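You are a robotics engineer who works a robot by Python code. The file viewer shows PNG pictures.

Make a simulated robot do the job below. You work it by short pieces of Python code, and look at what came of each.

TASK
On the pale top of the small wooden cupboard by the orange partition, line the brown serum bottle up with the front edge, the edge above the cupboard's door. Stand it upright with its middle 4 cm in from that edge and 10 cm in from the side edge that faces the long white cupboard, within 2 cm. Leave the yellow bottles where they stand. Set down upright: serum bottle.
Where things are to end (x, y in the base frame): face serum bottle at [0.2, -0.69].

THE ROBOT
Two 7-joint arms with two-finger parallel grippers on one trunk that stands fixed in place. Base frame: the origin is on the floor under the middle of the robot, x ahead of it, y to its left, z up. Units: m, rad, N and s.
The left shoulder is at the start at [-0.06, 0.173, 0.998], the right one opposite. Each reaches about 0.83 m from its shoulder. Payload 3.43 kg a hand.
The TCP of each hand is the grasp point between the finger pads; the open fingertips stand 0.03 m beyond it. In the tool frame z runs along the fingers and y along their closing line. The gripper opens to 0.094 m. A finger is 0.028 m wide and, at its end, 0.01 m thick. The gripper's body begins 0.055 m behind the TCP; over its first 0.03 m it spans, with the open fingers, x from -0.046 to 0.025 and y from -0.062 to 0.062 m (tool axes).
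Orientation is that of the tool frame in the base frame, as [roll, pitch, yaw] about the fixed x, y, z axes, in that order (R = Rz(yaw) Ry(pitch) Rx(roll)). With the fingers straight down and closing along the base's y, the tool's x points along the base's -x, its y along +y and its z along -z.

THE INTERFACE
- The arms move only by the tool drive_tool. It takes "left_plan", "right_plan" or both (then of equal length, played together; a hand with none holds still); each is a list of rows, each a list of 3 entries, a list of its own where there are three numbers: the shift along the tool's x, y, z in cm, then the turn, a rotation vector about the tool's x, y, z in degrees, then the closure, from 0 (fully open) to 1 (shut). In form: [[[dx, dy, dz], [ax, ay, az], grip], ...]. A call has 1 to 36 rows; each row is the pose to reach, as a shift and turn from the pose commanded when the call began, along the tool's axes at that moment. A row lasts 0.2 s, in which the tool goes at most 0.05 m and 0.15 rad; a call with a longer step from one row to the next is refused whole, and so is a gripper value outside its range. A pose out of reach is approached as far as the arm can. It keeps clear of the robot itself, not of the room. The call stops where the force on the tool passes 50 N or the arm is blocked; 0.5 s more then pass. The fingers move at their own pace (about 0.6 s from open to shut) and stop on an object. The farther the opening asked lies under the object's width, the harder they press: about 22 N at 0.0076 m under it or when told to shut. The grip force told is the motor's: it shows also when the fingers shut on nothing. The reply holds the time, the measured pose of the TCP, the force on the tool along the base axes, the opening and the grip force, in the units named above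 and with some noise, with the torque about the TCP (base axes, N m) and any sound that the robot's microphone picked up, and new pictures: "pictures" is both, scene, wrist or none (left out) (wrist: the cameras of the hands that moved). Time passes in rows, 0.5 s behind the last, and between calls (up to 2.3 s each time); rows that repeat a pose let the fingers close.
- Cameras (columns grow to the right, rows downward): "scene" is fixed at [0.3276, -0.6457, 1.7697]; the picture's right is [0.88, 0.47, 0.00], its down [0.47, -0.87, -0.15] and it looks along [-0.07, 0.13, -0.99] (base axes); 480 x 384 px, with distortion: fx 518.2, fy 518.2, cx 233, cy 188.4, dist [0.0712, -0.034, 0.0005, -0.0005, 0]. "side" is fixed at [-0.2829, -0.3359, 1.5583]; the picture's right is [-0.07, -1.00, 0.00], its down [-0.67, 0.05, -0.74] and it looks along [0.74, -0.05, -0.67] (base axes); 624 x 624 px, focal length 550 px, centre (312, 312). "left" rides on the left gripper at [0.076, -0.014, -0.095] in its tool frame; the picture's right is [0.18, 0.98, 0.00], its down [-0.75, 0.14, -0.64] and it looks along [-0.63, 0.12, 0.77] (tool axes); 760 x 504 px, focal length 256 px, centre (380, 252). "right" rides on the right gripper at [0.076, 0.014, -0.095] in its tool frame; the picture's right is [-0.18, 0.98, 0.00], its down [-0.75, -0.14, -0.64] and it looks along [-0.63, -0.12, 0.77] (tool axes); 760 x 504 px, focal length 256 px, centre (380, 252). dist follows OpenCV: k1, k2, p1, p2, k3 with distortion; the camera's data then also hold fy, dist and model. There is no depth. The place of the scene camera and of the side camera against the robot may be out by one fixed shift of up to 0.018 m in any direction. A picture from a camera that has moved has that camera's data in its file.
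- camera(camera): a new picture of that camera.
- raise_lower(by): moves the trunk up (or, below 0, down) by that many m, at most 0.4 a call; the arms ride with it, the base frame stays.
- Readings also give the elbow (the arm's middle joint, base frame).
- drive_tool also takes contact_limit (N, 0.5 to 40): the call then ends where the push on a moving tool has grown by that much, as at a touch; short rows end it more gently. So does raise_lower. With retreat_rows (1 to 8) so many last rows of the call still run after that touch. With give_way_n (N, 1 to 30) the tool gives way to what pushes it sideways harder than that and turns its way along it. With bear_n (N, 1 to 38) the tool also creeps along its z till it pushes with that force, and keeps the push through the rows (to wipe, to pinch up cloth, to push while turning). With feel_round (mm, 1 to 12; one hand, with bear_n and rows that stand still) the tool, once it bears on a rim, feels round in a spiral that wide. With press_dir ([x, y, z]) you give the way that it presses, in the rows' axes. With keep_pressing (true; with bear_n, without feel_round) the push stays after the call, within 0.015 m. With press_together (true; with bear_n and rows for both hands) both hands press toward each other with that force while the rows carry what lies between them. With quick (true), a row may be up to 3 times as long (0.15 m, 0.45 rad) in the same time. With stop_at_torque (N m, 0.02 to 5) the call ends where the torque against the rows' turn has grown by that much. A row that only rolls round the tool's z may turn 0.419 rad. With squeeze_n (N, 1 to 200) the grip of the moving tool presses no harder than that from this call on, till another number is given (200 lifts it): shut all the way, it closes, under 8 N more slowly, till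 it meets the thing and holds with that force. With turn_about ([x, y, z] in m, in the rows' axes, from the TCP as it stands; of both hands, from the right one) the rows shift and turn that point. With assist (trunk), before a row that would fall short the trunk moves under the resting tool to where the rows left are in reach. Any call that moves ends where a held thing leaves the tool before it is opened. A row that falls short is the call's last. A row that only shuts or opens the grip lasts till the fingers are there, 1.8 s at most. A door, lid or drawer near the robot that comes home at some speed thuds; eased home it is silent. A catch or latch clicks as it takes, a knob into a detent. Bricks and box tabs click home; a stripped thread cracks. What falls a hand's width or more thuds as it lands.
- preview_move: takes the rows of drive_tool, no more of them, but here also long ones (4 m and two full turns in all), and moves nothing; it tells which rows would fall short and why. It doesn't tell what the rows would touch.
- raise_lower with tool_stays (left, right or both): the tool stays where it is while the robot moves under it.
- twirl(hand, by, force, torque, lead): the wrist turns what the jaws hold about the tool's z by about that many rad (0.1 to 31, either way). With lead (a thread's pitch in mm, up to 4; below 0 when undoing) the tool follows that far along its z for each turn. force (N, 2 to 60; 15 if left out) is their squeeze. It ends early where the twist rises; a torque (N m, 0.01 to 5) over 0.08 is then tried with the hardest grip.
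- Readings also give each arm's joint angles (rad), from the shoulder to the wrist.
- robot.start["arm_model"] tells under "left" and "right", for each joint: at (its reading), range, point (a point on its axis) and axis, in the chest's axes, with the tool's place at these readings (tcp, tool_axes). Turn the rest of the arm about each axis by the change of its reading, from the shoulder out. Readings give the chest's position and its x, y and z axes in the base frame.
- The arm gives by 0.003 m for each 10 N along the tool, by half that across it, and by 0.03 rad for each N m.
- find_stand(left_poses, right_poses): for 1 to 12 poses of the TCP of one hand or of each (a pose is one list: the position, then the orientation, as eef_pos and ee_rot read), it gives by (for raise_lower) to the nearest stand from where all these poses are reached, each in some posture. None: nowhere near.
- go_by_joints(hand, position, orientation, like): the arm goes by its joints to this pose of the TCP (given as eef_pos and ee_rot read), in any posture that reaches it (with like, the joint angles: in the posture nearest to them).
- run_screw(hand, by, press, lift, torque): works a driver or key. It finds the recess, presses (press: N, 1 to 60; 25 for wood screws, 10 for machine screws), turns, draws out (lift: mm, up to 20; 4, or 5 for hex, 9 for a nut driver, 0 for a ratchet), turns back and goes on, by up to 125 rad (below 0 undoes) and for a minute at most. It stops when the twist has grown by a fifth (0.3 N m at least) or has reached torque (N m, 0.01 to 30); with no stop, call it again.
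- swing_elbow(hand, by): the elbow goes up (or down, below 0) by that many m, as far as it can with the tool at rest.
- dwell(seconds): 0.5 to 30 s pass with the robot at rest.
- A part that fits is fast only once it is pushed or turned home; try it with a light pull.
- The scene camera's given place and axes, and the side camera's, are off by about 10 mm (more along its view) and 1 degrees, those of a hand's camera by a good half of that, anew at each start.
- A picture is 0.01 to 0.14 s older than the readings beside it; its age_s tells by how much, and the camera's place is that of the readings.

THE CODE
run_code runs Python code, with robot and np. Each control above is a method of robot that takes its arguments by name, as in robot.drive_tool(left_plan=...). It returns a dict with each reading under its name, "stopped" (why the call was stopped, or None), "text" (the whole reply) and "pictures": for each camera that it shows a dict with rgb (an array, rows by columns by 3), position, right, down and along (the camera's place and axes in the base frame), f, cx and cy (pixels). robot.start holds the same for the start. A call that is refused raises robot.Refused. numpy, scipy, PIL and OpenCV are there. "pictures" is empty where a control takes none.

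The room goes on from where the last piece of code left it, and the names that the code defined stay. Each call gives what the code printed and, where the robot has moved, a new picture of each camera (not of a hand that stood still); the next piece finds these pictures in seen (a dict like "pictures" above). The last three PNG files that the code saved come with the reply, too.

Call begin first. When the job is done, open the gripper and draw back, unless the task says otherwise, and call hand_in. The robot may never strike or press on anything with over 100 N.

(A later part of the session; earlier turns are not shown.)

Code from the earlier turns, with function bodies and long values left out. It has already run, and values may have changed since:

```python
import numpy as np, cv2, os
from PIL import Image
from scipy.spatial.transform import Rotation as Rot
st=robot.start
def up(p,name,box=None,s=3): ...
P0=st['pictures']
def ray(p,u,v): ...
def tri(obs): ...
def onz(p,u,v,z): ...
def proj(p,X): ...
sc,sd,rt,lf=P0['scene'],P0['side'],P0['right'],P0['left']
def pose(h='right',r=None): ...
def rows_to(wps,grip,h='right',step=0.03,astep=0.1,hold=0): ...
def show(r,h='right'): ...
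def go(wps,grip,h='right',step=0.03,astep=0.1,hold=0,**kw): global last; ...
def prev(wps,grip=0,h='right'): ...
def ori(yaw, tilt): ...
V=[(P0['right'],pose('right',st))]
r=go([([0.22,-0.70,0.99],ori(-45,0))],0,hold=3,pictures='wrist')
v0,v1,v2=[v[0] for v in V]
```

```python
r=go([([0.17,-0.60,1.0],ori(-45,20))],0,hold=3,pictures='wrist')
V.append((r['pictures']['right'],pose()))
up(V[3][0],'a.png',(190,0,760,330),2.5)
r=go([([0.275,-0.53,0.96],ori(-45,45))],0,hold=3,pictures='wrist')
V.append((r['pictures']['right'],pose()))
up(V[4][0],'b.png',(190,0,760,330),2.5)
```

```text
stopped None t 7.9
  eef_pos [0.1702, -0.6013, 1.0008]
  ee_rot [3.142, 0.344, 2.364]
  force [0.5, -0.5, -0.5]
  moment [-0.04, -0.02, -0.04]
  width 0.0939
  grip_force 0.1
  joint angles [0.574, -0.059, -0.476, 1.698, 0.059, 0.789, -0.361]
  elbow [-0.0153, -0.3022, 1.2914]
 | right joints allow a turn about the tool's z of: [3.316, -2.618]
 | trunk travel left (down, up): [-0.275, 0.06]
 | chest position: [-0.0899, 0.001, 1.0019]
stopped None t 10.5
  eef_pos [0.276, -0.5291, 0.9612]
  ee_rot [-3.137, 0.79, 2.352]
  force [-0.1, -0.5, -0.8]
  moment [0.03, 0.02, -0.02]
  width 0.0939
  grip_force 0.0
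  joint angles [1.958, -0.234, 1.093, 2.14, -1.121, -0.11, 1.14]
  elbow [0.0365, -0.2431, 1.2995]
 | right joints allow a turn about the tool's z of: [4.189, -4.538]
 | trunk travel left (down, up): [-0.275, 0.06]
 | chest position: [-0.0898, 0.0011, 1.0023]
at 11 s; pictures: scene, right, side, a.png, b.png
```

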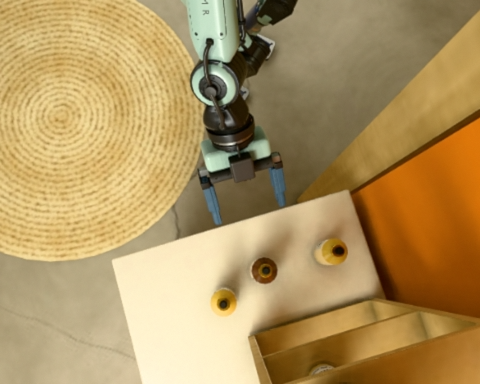

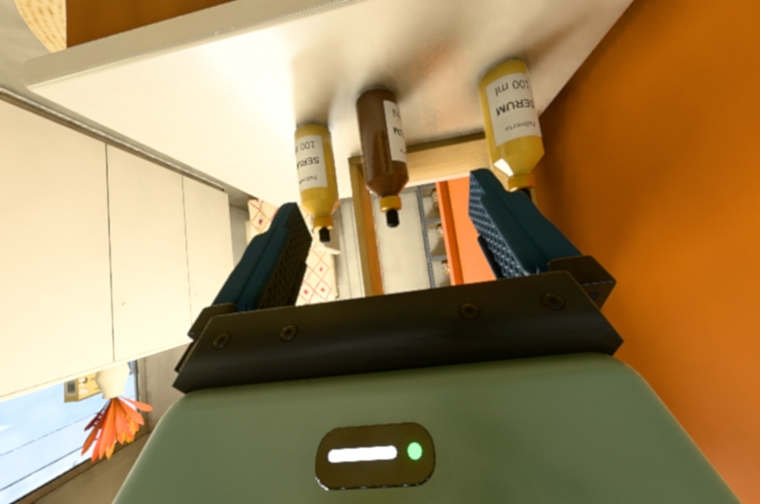

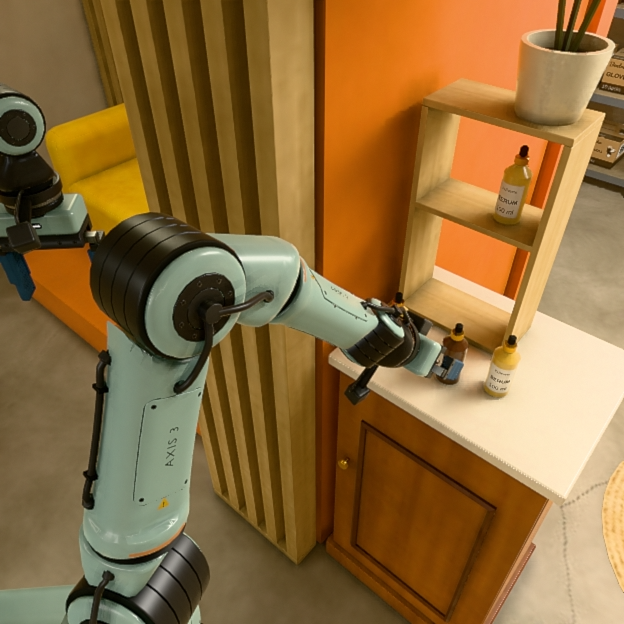

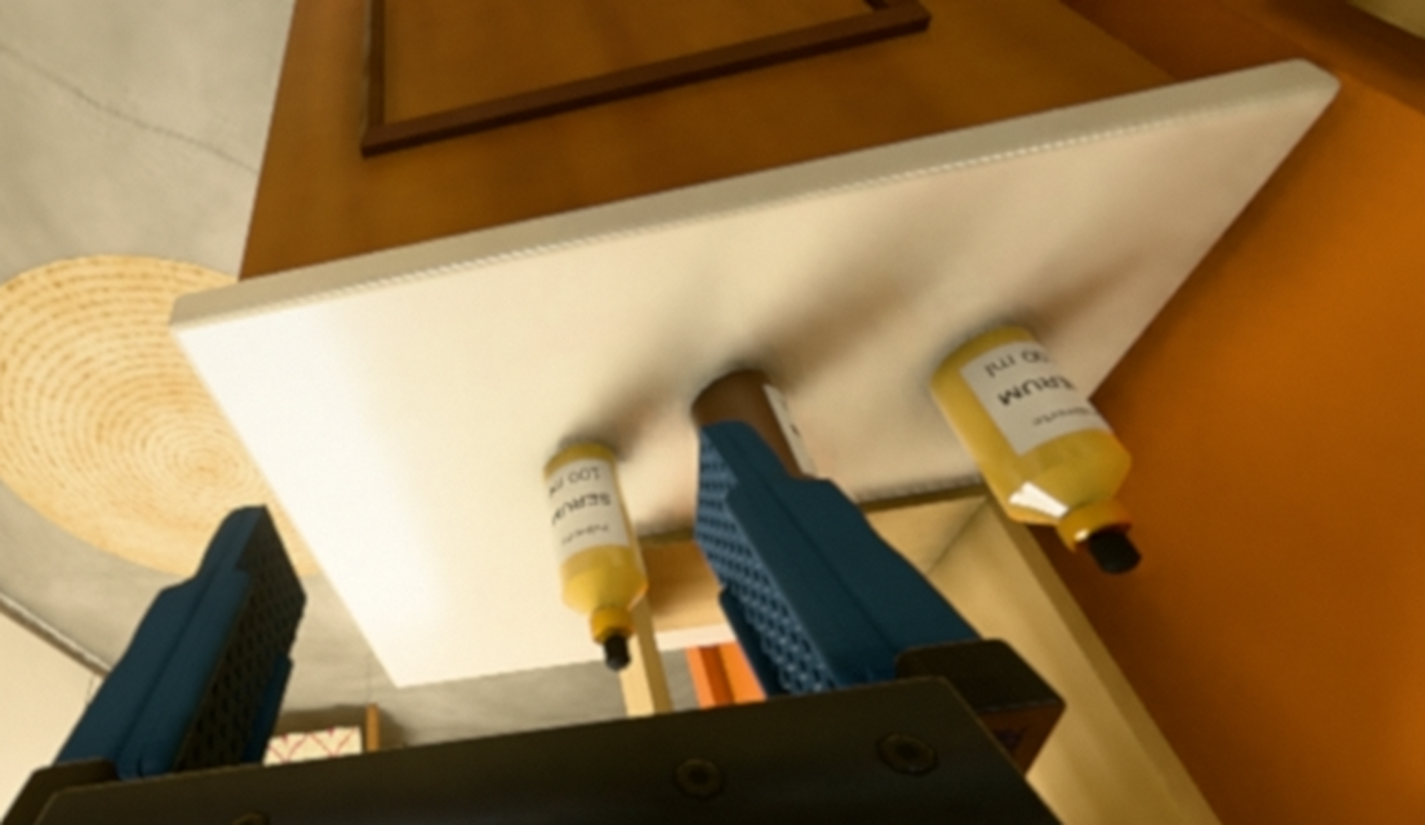

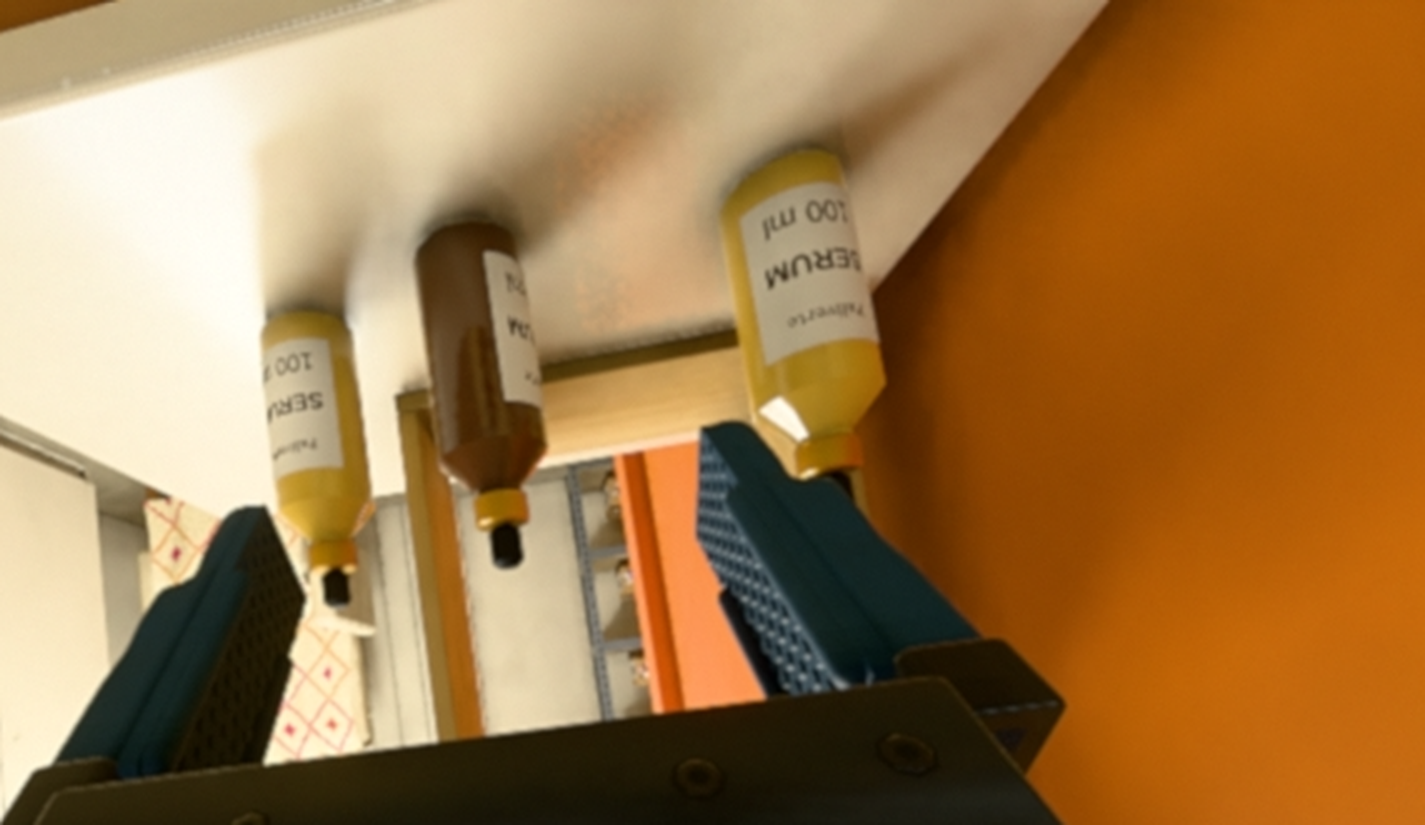

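```python
from scipy.optimize import least_squares
obs={ 'cR':[(1,208,161.7),(2,269.6,94.4),(3,258,130.4),('sc',112,260),('sd',565,498)],
 'cL':[(0,361.9,182.5),(1,577.7,88.9),(3,726,35.2),('sc',348.6,189.5),('sd',328.5,356.25)],
 'br':[(0,176,206.7),(1,422,250),(2,620,200.8),(4,393.6,224.8),('sc',266,270.75),('sd',459.25,325)],
 'y1':[(0,94.3,191),(1,355.1,280.6),(3,436.8,264.8),(4,324.8,240.4),('sc',223.25,304.5),('sd',512.5,337)],
 'y2':[(3,638,224.8),('sc',338.75,250.5),('sd',399,294.25)],
 'sh':[(1,384,256),(4,348.8,158),('sc',248.75,336.25)],
 'bR':[(0,37.7,213.7),(3,349.2,274.8)],
 'd1':[(0,163.3,28),(1,295.1,128),(3,334.8,62),('sd',496.25,508.25)],
 'd2':[(0,327,136.3),(1,468.6,92.3),(3,562,9.6),('sd',362,420.25)]}
def adj(p,x):
    q=dict(p);B=np.array([p['right'],p['down'],p['along']]).T
    B2=B@Rot.from_rotvec(x[3:6]).as_matrix()
    q['position']=p['position']+B@x[:3];q['right'],q['down'],q['along']=B2.T
    return q
def cam(k,x):
    if k=='sc': return adj(sc,x[6:12])
    if k=='sd': return adj(sd,x[12:18])
    return adj(V[k][0],x[:6])
def fit(obs,fing=True):
    names=list(obs)
    X0=np.concatenate([tri([(cam(k,np.zeros(18)),u,v) for k,u,v in obs[n]])[0] for n in names])
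    def res(x):
        o=[]
        for i,n in enumerate(names):
            for k,u,v in obs[n]: o+=list((proj(cam(k,x),x[21+3*i:24+3*i])-[u,v])/1.0)
        if fing:
            p,R=V[4][1];c=cam(4,x);xa,xb,zt=x[18:21]
            for (tx,ty,u,v) in [(xa,.047,469.6,171.2),(xb,.047,468.8,216),(xa,-.047,296,202.4),(xb,-.047,312,239.2)]:
                o+=list((proj(c,p+R.apply([tx,ty,zt]))-[u,v])/2)
        o+=list((x[18:21]-[.012,-.012,.03])/[.004,.004,.002])
        o+=list(x[:3]/.004)+list(x[3:6]/.008)+list(x[6:9]/.015)+list(x[9:12]/.015)+list(x[12:15]/.015)+list(x[15:18]/.015)
        return np.array(o)
    s=least_squares(res,np.r_[np.zeros(18),.012,-.012,.03,X0],loss='soft_l1',x_scale=0.01)
    print('cost',s.cost,'cams',s.x[:21].round(4));print(np.round(s.fun,1))
    pts={n:s.x[21+3*i:24+3*i] for i,n in enumerate(names)}
    for n in pts: print(n,pts[n].round(4))
    return s.x,pts
x,pts=fit(obs,False)
x,pts=fit(obs,True)
```

```text
cost 9.829469730800563 cams [-0.0031  0.0047 -0.001   0.0021  0.0116 -0.002  -0.009  -0.0184  0.005
 -0.0015 -0.0005 -0.0092 -0.007   0.0024 -0.0044  0.0038 -0.0059  0.0031
  0.012  -0.012   0.03  ]
[ 0.6  0.1 -0.9 -0.5  0.3  0.1  0.3  0.5  0.1 -0.  -0.9  3.  -0.4 -0.6
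 -0.1 -0.5  0.   0.2 -0.3 -1.2 -0.1 -0.9  0.4  0.5 -0.1  0.5  0.2 -0.2
 -0.1 -0.7 -0.5  0.3  0.8  0.1 -0.2  0.4  0.7  0.2 -0.7  0.1 -0.5  0.
  0.2  0.2 -0.   0.2  0.2 -0.1  0.   0.4 -0.2 -0.1  0.2  0.  -0.   0.
 -0.1  0.1  0.  -0.1 -0.2 -0.2  0.3  0.2  0.4 -0.4  0.4 -0.   0.1  0.1
 -0.1 -0.3 -0.1  0.1 -0.1 -0.1  0.   0.   0.  -0.8  1.2 -0.3  0.3  1.5
 -0.2 -0.6 -1.2  0.3 -0.1 -0.  -0.6 -0.5  0.2 -0.3  0.3 -0.4  0.2]
cR [ 0.1128 -0.7308  0.8028]
cL [ 0.435  -0.4052  0.8004]
br [ 0.3609 -0.6144  0.9327]
y1 [ 0.3264 -0.6939  0.9327]
y2 [ 0.4487 -0.5309  0.931 ]
sh [ 0.3961 -0.7291  0.807 ]
bR [ 0.3817 -0.9963  0.8042]
d1 [ 0.1757 -0.6779  0.6643]
d2 [ 0.3804 -0.4696  0.6645]
cost 10.474984406364559 cams [-0.0038  0.0038 -0.0007  0.0019  0.0122 -0.0014 -0.0096 -0.0181  0.0063
 -0.001  -0.0002 -0.009  -0.0066  0.0032 -0.0035  0.0037 -0.006   0.0035
  0.0125 -0.0139  0.0293]
[ 0.5  0.2 -0.8 -0.5  0.2  0.1  0.3  0.5  0.1 -0.1 -0.9  3.  -0.5 -0.4
 -0.  -0.5  0.   0.2 -0.3 -1.2 -0.1 -0.9  0.4  0.5 -0.1  0.5  0.2 -0.1
 -0.1 -0.7 -0.5  0.3  0.8  0.1 -0.2  0.4  0.7  0.1 -0.8  0.2 -0.5  0.
  0.2  0.2 -0.   0.2  0.2 -0.1  0.1  0.4 -0.2 -0.1  0.1  0.   0.   0.
 -0.1  0.1  0.1 -0.2 -0.3 -0.2  0.3  0.3  0.4 -0.5  0.4 -0.   0.1  0.1
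 -0.2 -0.2 -0.   0.1 -0.1 -0.1  0.2  0.5 -0.4 -0.2 -0.  -0.5  0.1 -0.1
  0.1 -0.5 -0.4 -0.9  1.  -0.2  0.2  1.5 -0.2 -0.6 -1.2  0.4 -0.1 -0.
 -0.6 -0.4  0.2 -0.2  0.2 -0.4  0.2]
cR [ 0.1124 -0.7305  0.8023]
cL [ 0.4345 -0.4053  0.7999]
br [ 0.3603 -0.6144  0.932 ]
y1 [ 0.3259 -0.6938  0.9319]
y2 [ 0.4481 -0.531   0.9303]
sh [ 0.3955 -0.7289  0.8065]
bR [ 0.3811 -0.9957  0.8035]
d1 [ 0.1754 -0.6777  0.6637]
d2 [ 0.3799 -0.4696  0.664 ]
at 11 s; pictures: none, as the robot has not moved
```

```python
cR,cL=pts['cR'],pts['cL'];ZT=0.801
U=cL-cR;U[2]=0;U/=np.linalg.norm(U);W=np.array([U[1],-U[0],0])
def uv(P): return np.round([(P-cR)@U,(P-cR)@W],4)
for n in ('br','y1','y2','sh','bR'): print(n,uv(pts[n]))
T=cR+0.1*U+0.04*W;print('target',T,uv(np.array([0.2,-0.69,0.8])))
Rg=ori(-45,60);zg=Rg.apply([0,0,1])
G=np.array([pts['br'][0],pts['br'][1],ZT+0.060])
pre=G-0.085*zg
Tg=np.array([0.207,-0.688,G[2]])
prev([(pre,Rg),(G,Rg),(G+[0,0,.025],Rg),(G+[0,0,.025]-0.06*W,Rg),(Tg+[0,0,.025],Rg),(Tg,Rg),(Tg-0.09*zg,Rg)])
```

```text
br [0.2569 0.0944]
y1 [0.1763 0.1258]
y2 [0.378  0.0982]
sh [0.2004 0.2   ]
bR [0.0007 0.3775]
target [ 0.2112291  -0.68759329  0.80231134] [0.0904 0.0337]
every row is in reach
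at 11 s; pictures: scene, side
```

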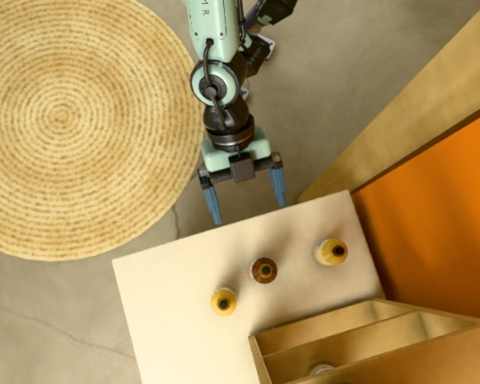

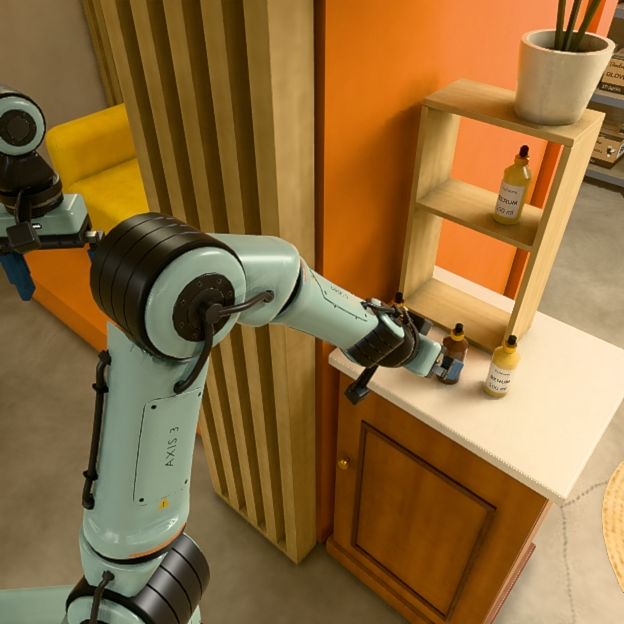

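```python
r=go([(pre,Rg)],0.25,step=0.015,astep=0.05,hold=3,pictures='wrist')
V.append((r['pictures']['right'],pose()))
def overlay(p,name,P,box=(190,0,600,330),s=3):
    im=Image.fromarray(p['rgb']).crop(box);im=np.array(im.resize((int(im.width*s),int(im.height*s)),Image.LANCZOS))
    for X in P:
        u,v=(proj(p,X)-box[:2])*s
        cv2.circle(im,(int(u),int(v)),3,(0,255,0),-1)
    Image.fromarray(im).save(name)
def bottle_pts(c,rad=0.022):
    o=[[c[0],c[1],ZT+0.131]]
    for h in (0,0.03,0.06,0.085):
        for sg in (-1,1): o.append(np.array([c[0],c[1],ZT+h])+sg*rad*U)
    o.append(np.array([c[0],c[1],ZT])-rad*W)
    return o
overlay(adj(V[-1][0],x[:6]),'a.png',bottle_pts(pts['br'])+bottle_pts(pts['y1']))
```

```text
stopped None t 13.9
  eef_pos [0.3077, -0.5628, 0.9037]
  ee_rot [-3.139, 1.047, 2.356]
  force [0.3, 0.6, -0.3]
  moment [0.0, 0.02, 0.0]
  width 0.0712
  grip_force 0.0
  joint angles [1.595, 0.281, 0.932, 2.149, 0.279, -0.628, -0.579]
  elbow [0.0015, -0.3792, 1.2406]
 | right joints allow a turn about the tool's z of: [5.76, -2.793]
 | trunk travel left (down, up): [-0.275, 0.06]
 | chest position: [-0.0898, 0.001, 1.0021]
at 14 s; pictures: scene, right, side, a.png
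```

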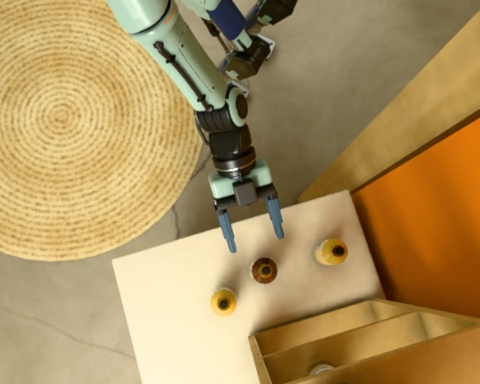

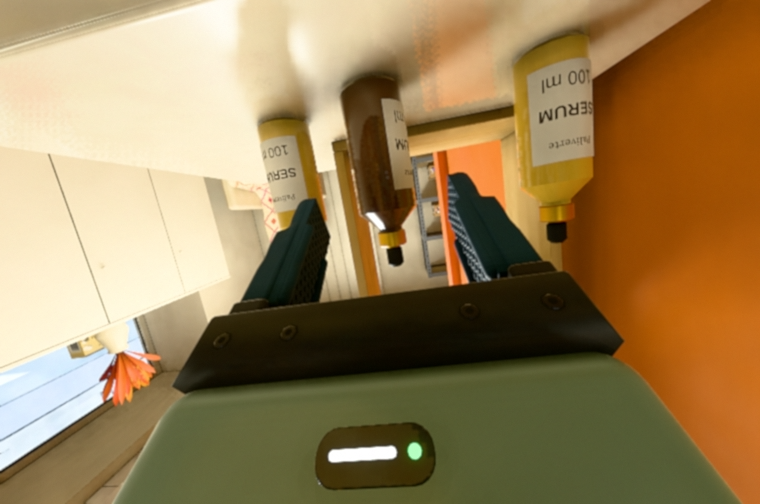

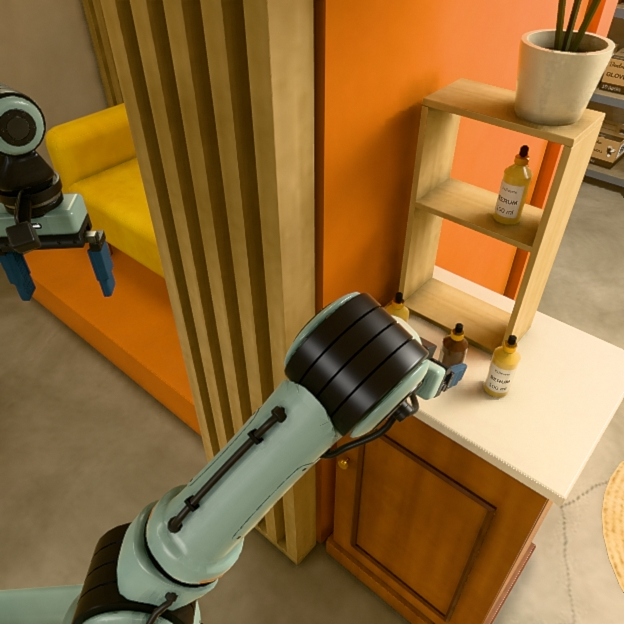

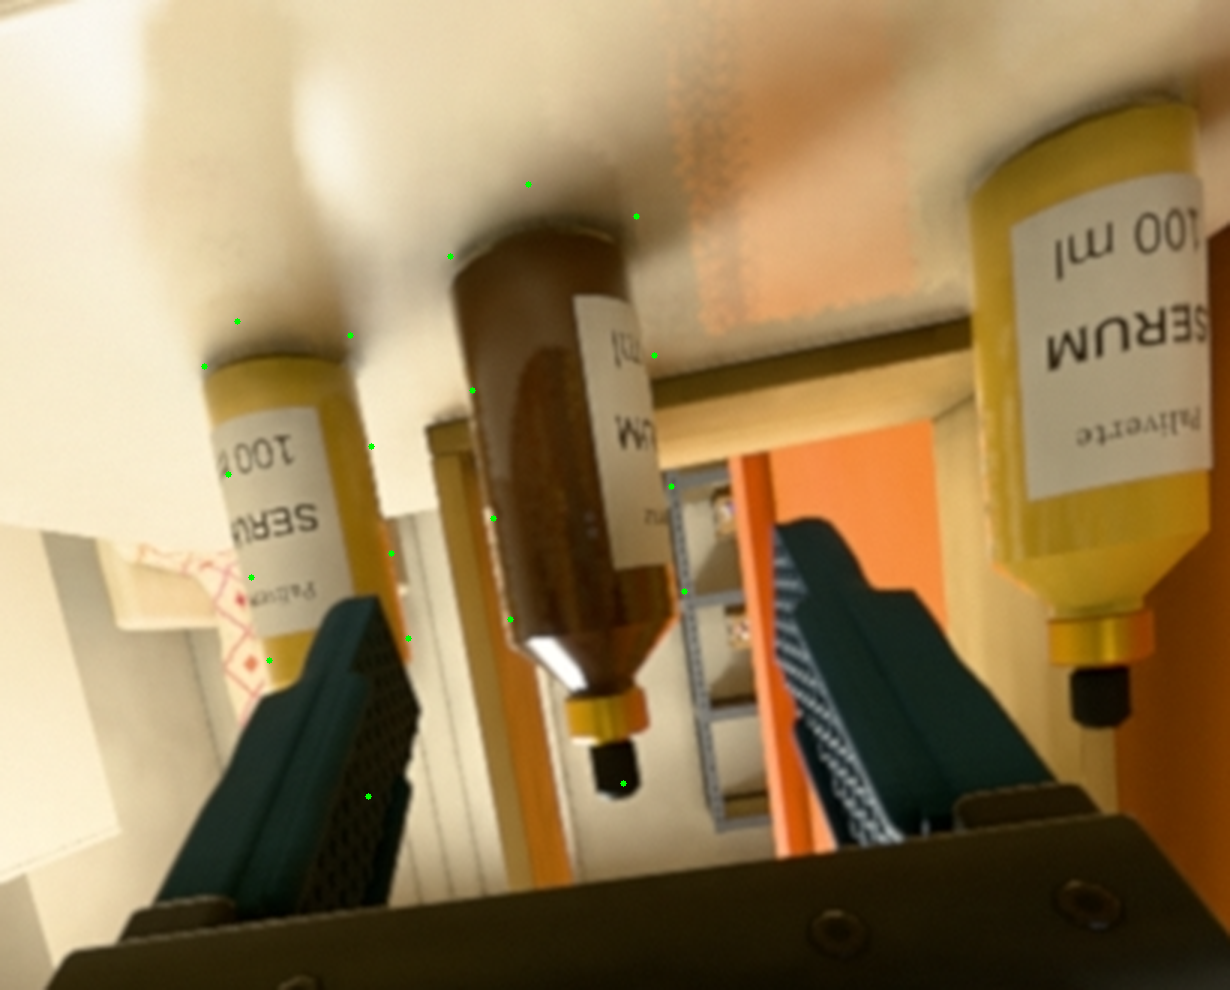

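```python
obs['br'].append((5,395.7,264.5));obs['y2'].append((5,556.7,241.5));obs['sh'].append((5,332,142.7))
x,pts=fit(obs,True)
c5=adj(V[5][0],x[:6])
for z in (0.801,0.805,0.809):
    b=onz(c5,368.3,76,z);print(z,uv(b),uv(pts['br']))
p,R=pose()
tips=[p+R.apply([tx,ty*0.0356,0.03]) for tx in (-.013,.013) for ty in (-1,1)]
overlay(adj(seen['scene'],x[6:12]),'a.png',tips+[pts['br'],pts['y1'],pts['y2']],box=(190,170,360,330),s=6)
```

```text
cost 15.527979578746109 cams [-0.0037  0.0023 -0.0013 -0.0018  0.01    0.0002 -0.0116 -0.0186  0.0113
 -0.0014  0.0005 -0.0093 -0.0067  0.0038 -0.001   0.004  -0.0045  0.0057
  0.0136 -0.0128  0.0295]
[ 0.8  0.2 -0.9 -0.6  0.2  0.2  0.2  0.4  0.1  0.  -1.4  2.5 -1.  -0.5
  0.1 -0.5  0.4  0.4 -0.3 -1.1 -0.1 -1.2 -0.3  0.5 -0.   0.4 -0.6  1.2
  0.1 -0.8 -0.7  0.3  1.1 -1.   1.5  0.1 -0.4  0.2  0.6  0.  -1.1  0.7
 -0.3  0.3  0.1  0.2  0.   1.4 -0.3 -0.5  0.3  0.4  0.3 -0.4 -0.5 -0.3
 -0.5  1.  -0.1 -0.   0.9 -0.5 -0.1  0.1  0.1 -0.2 -0.3 -0.1  0.5  0.2
  0.3 -0.5  0.5 -0.   0.   0.  -0.1 -0.1 -0.   0.  -0.2 -0.1  0.2  0.4
 -0.4 -0.2 -0.  -0.4  0.2  0.   0.4 -0.2 -0.3 -0.9  0.6 -0.3 -0.2  1.3
  0.  -0.8 -1.2  0.8 -0.1  0.  -0.6 -0.4  0.3 -0.1  0.3 -0.3  0.4]
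cR [ 0.1118 -0.7298  0.8025]
cL [ 0.4329 -0.4064  0.8011]
br [ 0.3585 -0.6141  0.9327]
y1 [ 0.3246 -0.6935  0.9319]
y2 [ 0.4442 -0.5316  0.9328]
sh [ 0.3932 -0.7281  0.8083]
bR [ 0.379  -0.9949  0.8052]
d1 [ 0.175  -0.6775  0.6642]
d2 [ 0.3799 -0.4704  0.6641]
0.801 [0.256  0.0878] [0.2559 0.0929]
0.805 [0.2565 0.0792] [0.2559 0.0929]
0.809 [0.257  0.0705] [0.2559 0.0929]
at 14 s; pictures: a.png
```

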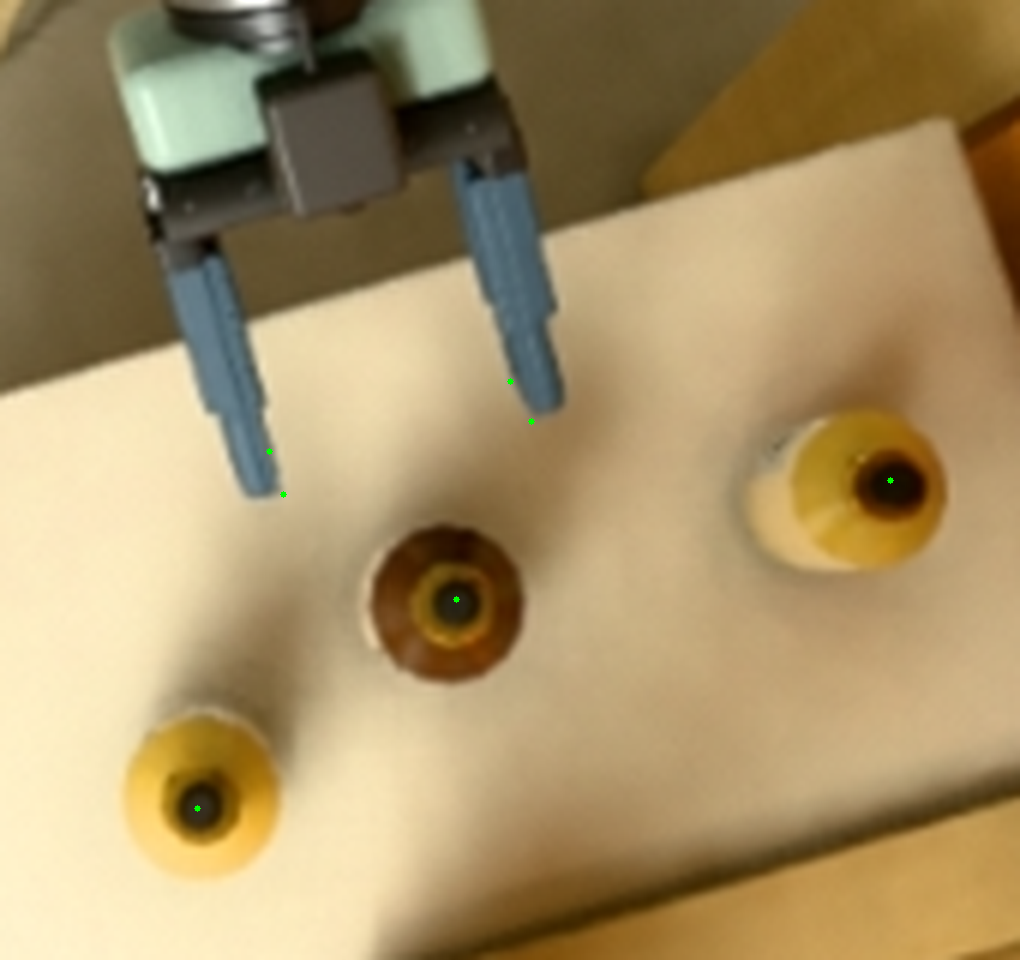

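```python
ZT=0.805
G=np.array([0.3595,-0.6142,0.864])
r=go([(G,Rg)],0.25,step=0.01,hold=3,contact_limit=4,pictures='both')
up(r['pictures']['scene'],'a.png',(190,170,360,330),6)
```

```text
stopped None t 18.0
  eef_pos [0.3606, -0.6142, 0.8621]
  ee_rot [-3.14, 1.044, 2.364]
  force [0.3, -0.4, -0.1]
  moment [0.04, 0.04, -0.01]
  width 0.0712
  grip_force 0.1
  joint angles [1.382, 0.532, 0.784, 1.843, 0.34, -0.578, -0.784]
  elbow [0.0275, -0.4335, 1.177]
 | right joints allow a turn about the tool's z of: [5.76, -5.585]
 | trunk travel left (down, up): [-0.275, 0.06]
 | chest position: [-0.0899, 0.001, 1.0021]
at 18 s; pictures: scene, right, side, a.png
```

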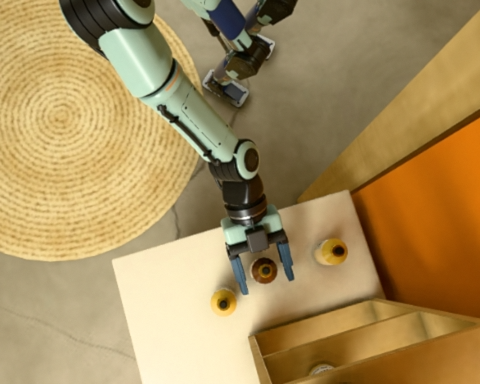

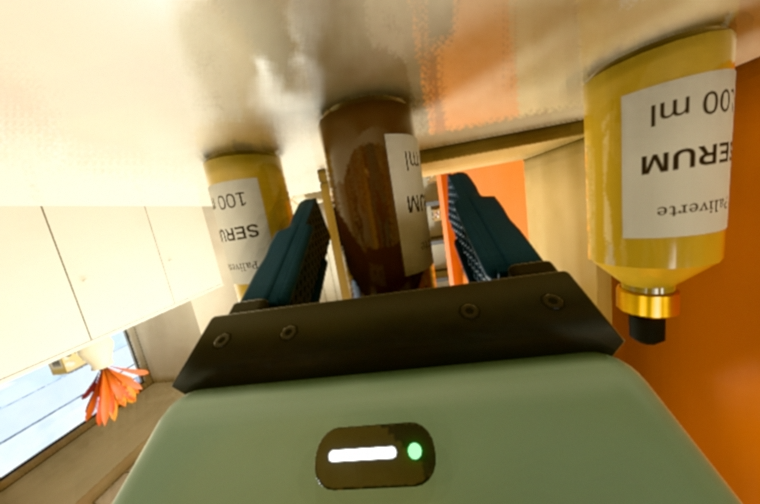

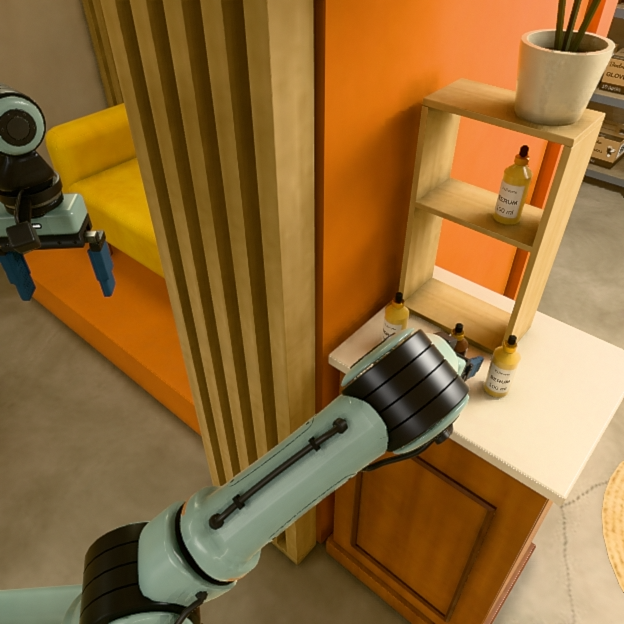

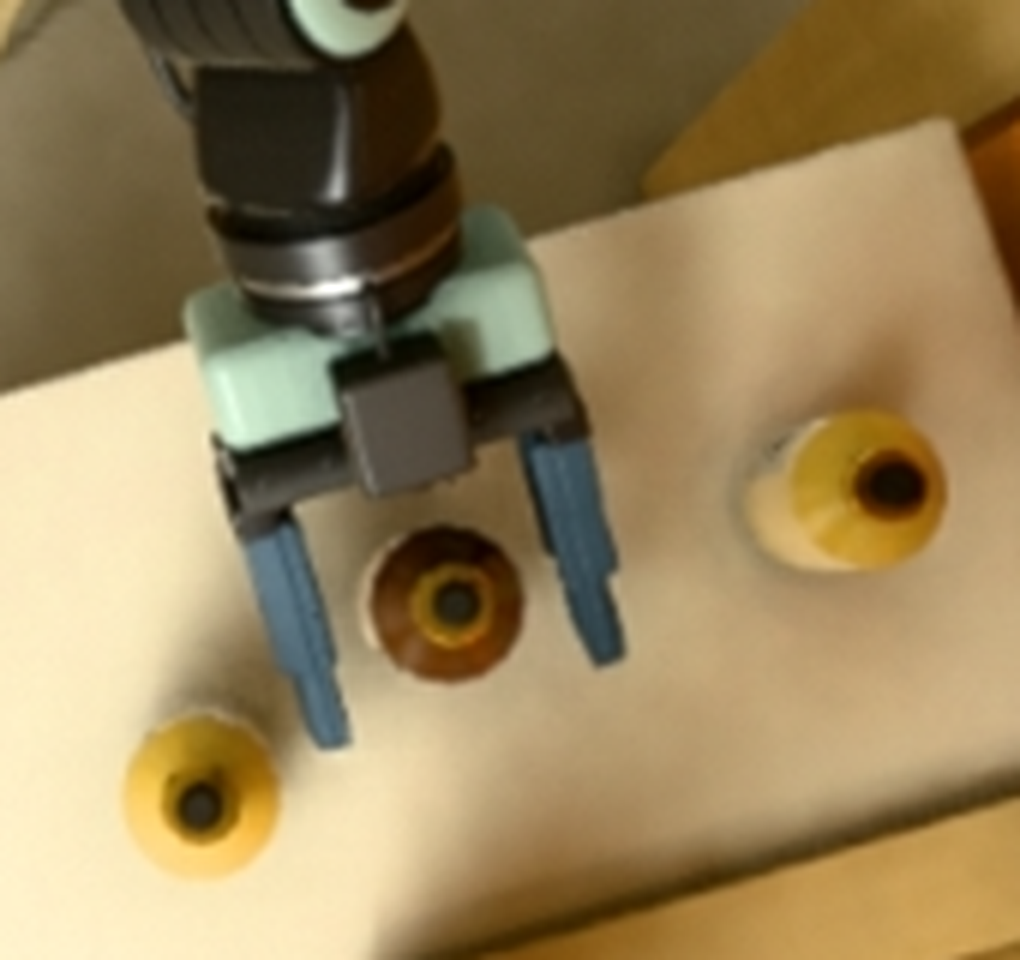

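```python
r=robot.drive_tool(right_plan=[[[0,0,0],[0,0,0],g] for g in (0.32,0.39,0.46,0.52,0.58,0.7,1,1,1,1)],squeeze_n=16,pictures='both');last=r;show(r)
Pg,Rgr=pose();grasp_img=r['pictures']['right']
```

```text
stopped None t 20.4
  eef_pos [0.3606, -0.6144, 0.8622]
  ee_rot [-3.141, 1.045, 2.363]
  force [0.4, -0.8, 0.4]
  moment [0.01, -0.04, 0.0]
  width 0.0473
  grip_force 14.5
  joint angles [1.382, 0.532, 0.784, 1.843, 0.34, -0.578, -0.782]
  elbow [0.0249, -0.4346, 1.1769]
 | right joints allow a turn about the tool's z of: [5.76, -5.585]
 | trunk travel left (down, up): [-0.275, 0.06]
 | chest position: [-0.0899, 0.001, 1.0021]
at 20 s; pictures: scene, right, side
```

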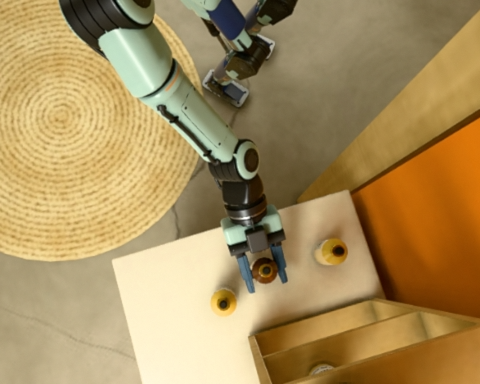

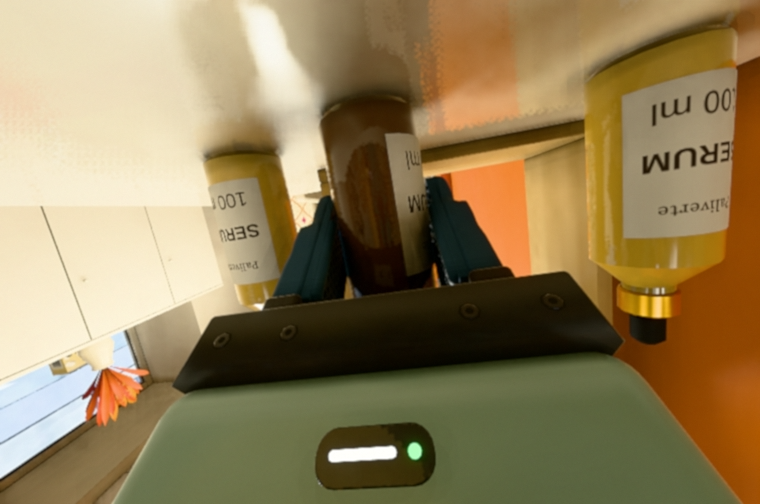

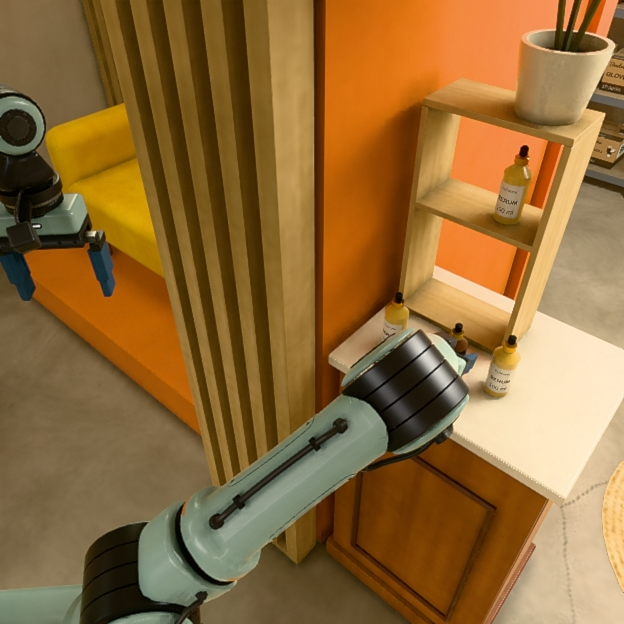

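```python
L=Pg+[0,0,0.025]
r=go([(L,Rgr),(L-0.055*W,Rgr)],1,step=0.008,hold=4,pictures='both')
```

```text
stopped None t 23.5
  eef_pos [0.3198, -0.5756, 0.888]
  ee_rot [-3.139, 1.045, 2.363]
  force [0.1, 0.8, -2.0]
  moment [0.04, -0.02, 0.03]
  width 0.0473
  grip_force 14.5
  joint angles [1.506, 0.354, 0.85, 2.08, 0.271, -0.628, -0.614]
  elbow [0.0113, -0.3974, 1.2193]
 | right joints allow a turn about the tool's z of: [5.76, -2.793]
 | trunk travel left (down, up): [-0.275, 0.06]
 | chest position: [-0.0898, 0.0009, 1.0021]
at 24 s; pictures: scene, right, side
```

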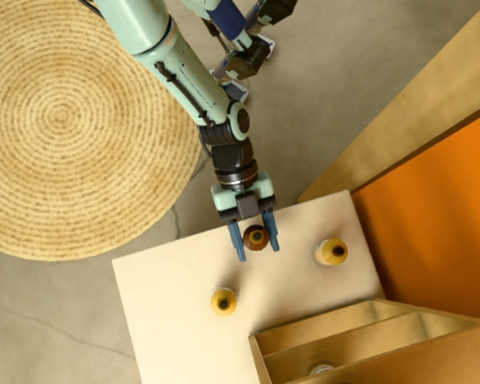

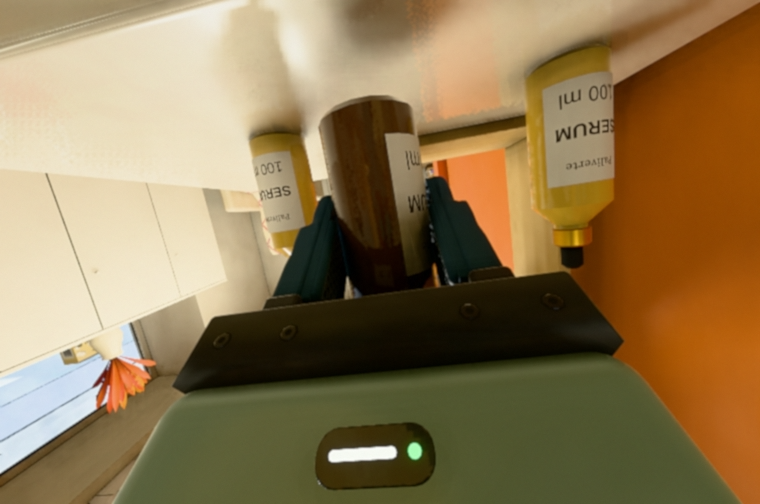

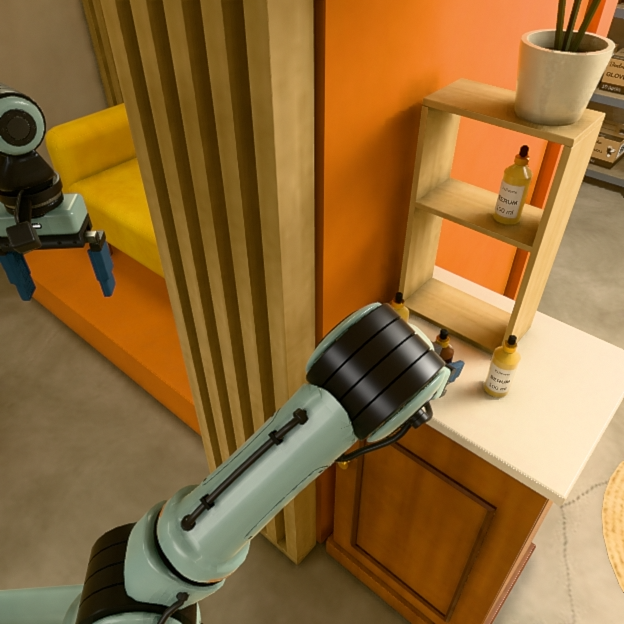

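```python
Tg=np.array([0.208,-0.688,Pg[2]])
r=go([(Tg+[0,0,0.022],Rgr)],1,step=0.012,hold=4,pictures='both')
cs=adj(r['pictures']['scene'],x[6:12])
overlay(cs,'a.png',[[0.2,-0.69,0.9327+0.022],[T[0],T[1],0.9327+0.022],pts['cR']],box=(90,190,260,350),s=6)
```

```text
stopped None t 27.9
  eef_pos [0.2079, -0.6882, 0.8836]
  ee_rot [-3.141, 1.046, 2.362]
  force [0.7, -0.6, -1.7]
  moment [0.01, 0.0, -0.02]
  width 0.0473
  grip_force 14.6
  joint angles [2.019, 0.517, 1.059, 1.918, -0.318, -0.386, -0.333]
  elbow [-0.0821, -0.425, 1.2017]
 | right joints allow a turn about the tool's z of: [5.934, -3.491]
 | trunk travel left (down, up): [-0.275, 0.06]
 | chest position: [-0.0898, 0.0009, 1.0021]
at 28 s; pictures: scene, right, side, a.png
```

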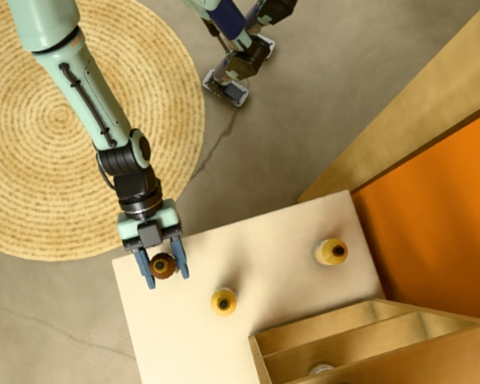

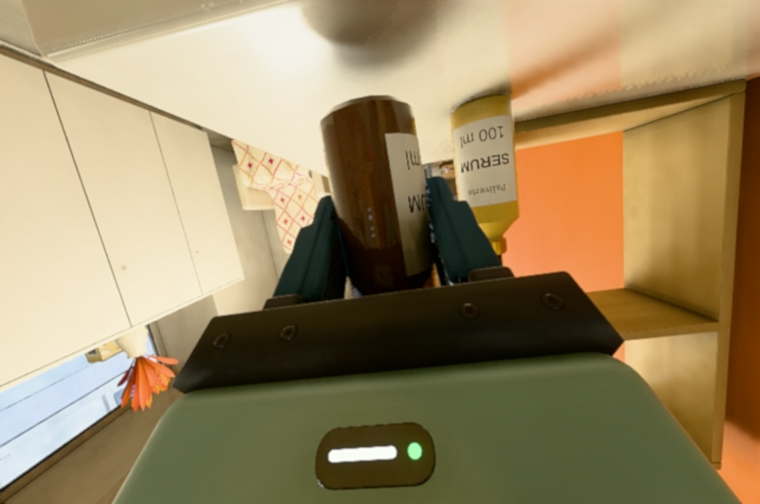

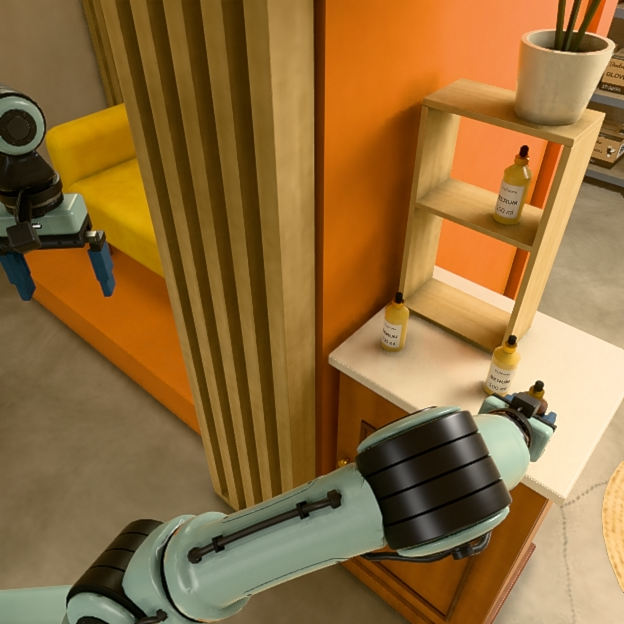

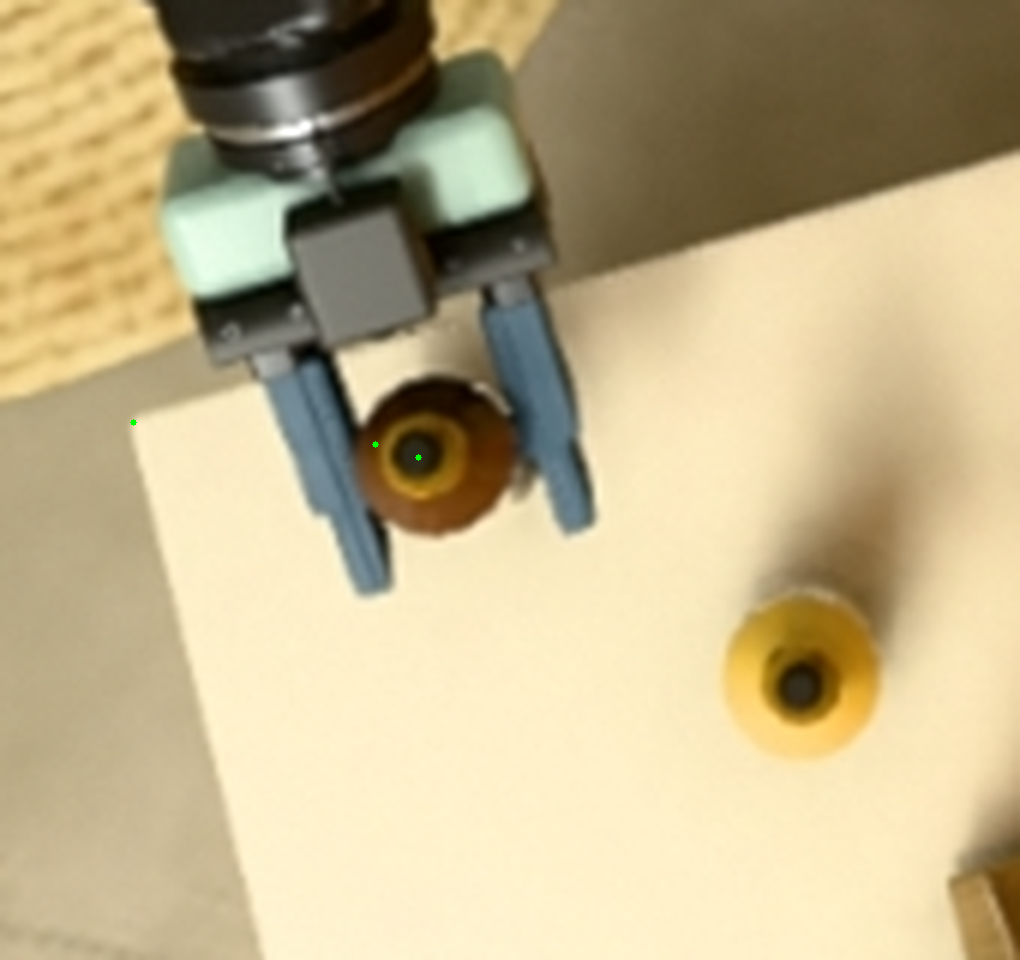

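```python
Tg=np.array([0.2062,-0.689,Pg[2]])
r=go([(Tg+[0,0,0.006],Rgr)],1,step=0.005,hold=4)
r=go([(Tg+[0,0,-0.004],Rgr)],1,step=0.0008,contact_limit=2.5,pictures='both')
r=robot.dwell(seconds=1);last=r;show(r)
```

```text
stopped None t 29.5
  eef_pos [0.2089, -0.6889, 0.8681]
  ee_rot [-3.141, 1.048, 2.365]
  force [0.3, -0.3, -1.0]
  moment [-0.01, 0.0, 0.02]
  width 0.0473
  grip_force 15.0
  joint angles [1.983, 0.553, 1.021, 1.909, -0.319, -0.41, -0.358]
  elbow [-0.0757, -0.4341, 1.1886]
 | right joints allow a turn about the tool's z of: [5.934, -3.491]
 | trunk travel left (down, up): [-0.275, 0.06]
 | chest position: [-0.0898, 0.0009, 1.0021]
stopped stopped in row 10 (right hand): the force on the tool changed by as much as was asked; the commanded pose now lies on the row's line, as far along as the tool got t 32.1
  eef_pos [0.2058, -0.6873, 0.8632]
  ee_rot [3.141, 1.047, 2.361]
  force [0.6, 0.1, 0.2]
  moment [0.01, -0.05, 0.02]
  width 0.0473
  grip_force 14.7
  joint angles [1.977, 0.565, 1.012, 1.911, -0.325, -0.421, -0.361]
  elbow [-0.0788, -0.4362, 1.1861]
 | right joints allow a turn about the tool's z of: [5.934, -3.491]
 | trunk travel left (down, up): [-0.275, 0.061]
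 | chest position: [-0.0898, 0.0011, 1.0021]
 | stopped in row 10 (right hand): the force on the tool changed by as much as was asked; the commanded pose now lies on the row's line, as far along as the tool got
stopped None t 33.1
  eef_pos [0.2058, -0.6873, 0.8632]
  ee_rot [3.141, 1.048, 2.365]
  force [0.1, 0.3, 1.1]
  moment [0.01, -0.02, 0.0]
  width 0.0473
  grip_force 14.4
  joint angles [1.977, 0.564, 1.012, 1.913, -0.323, -0.421, -0.361]
  elbow [-0.08, -0.4351, 1.1883]
 | trunk travel left (down, up): [-0.275, 0.061]
 | chest position: [-0.0898, 0.001, 1.0021]
at 33 s; pictures: scene, right, side
```

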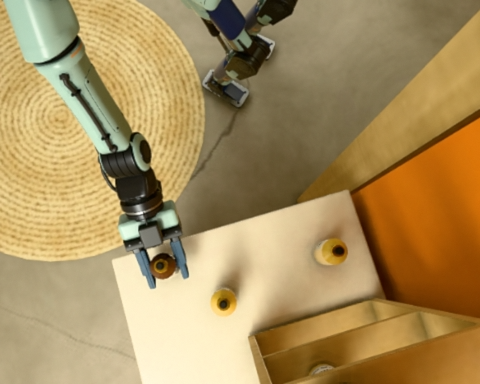

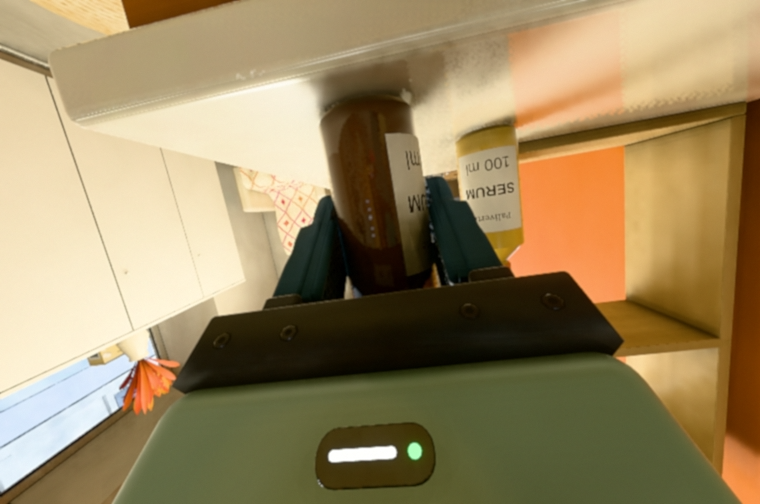

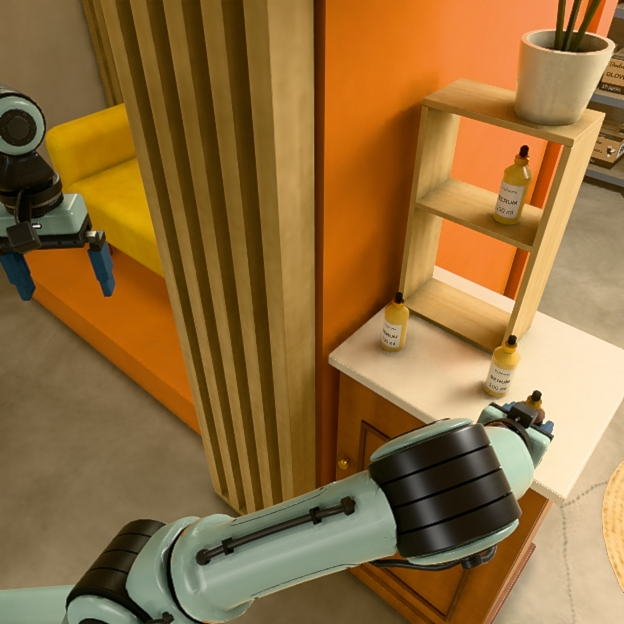

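```python
r=robot.drive_tool(right_plan=[[[0,0,0],[0,0,0],g] for g in (0.5,0.45,0.38,0.3,0.2,0.1,0.1,0.1)]);last=r;show(r)
p,R=pose()
if r['right_width']>0.075:
    r=go([(p-0.10*R.apply([0,0,1]),R)],0.1,step=0.01,hold=3,pictures='both')
    V.append((r['pictures']['right'],pose()))
```

```text
stopped None t 35.0
  eef_pos [0.2061, -0.6882, 0.8635]
  ee_rot [3.137, 1.048, 2.362]
  force [0.2, -0.4, -1.1]
  moment [0.0, 0.01, 0.01]
  width 0.0847
  grip_force 0.0
  joint angles [1.979, 0.565, 1.014, 1.911, -0.326, -0.421, -0.36]
  elbow [-0.0805, -0.437, 1.1845]
 | right joints allow a turn about the tool's z of: [5.934, -3.491]
 | trunk travel left (down, up): [-0.275, 0.061]
 | chest position: [-0.0898, 0.001, 1.0021]
stopped None t 38.4
  eef_pos [0.1441, -0.6272, 0.9141]
  ee_rot [3.137, 1.048, 2.362]
  force [0.0, -0.4, -0.4]
  moment [-0.01, -0.03, 0.03]
  width 0.0847
  grip_force 0.0
  joint angles [2.279, 0.169, 1.025, 2.222, -0.764, -0.628, 0.272]
  elbow [-0.0447, -0.3524, 1.2695]
 | right joints allow a turn about the tool's z of: [2.618, -3.316]
 | trunk travel left (down, up): [-0.275, 0.061]
 | chest position: [-0.0899, 0.001, 1.002]
at 38 s; pictures: scene, right, side
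```

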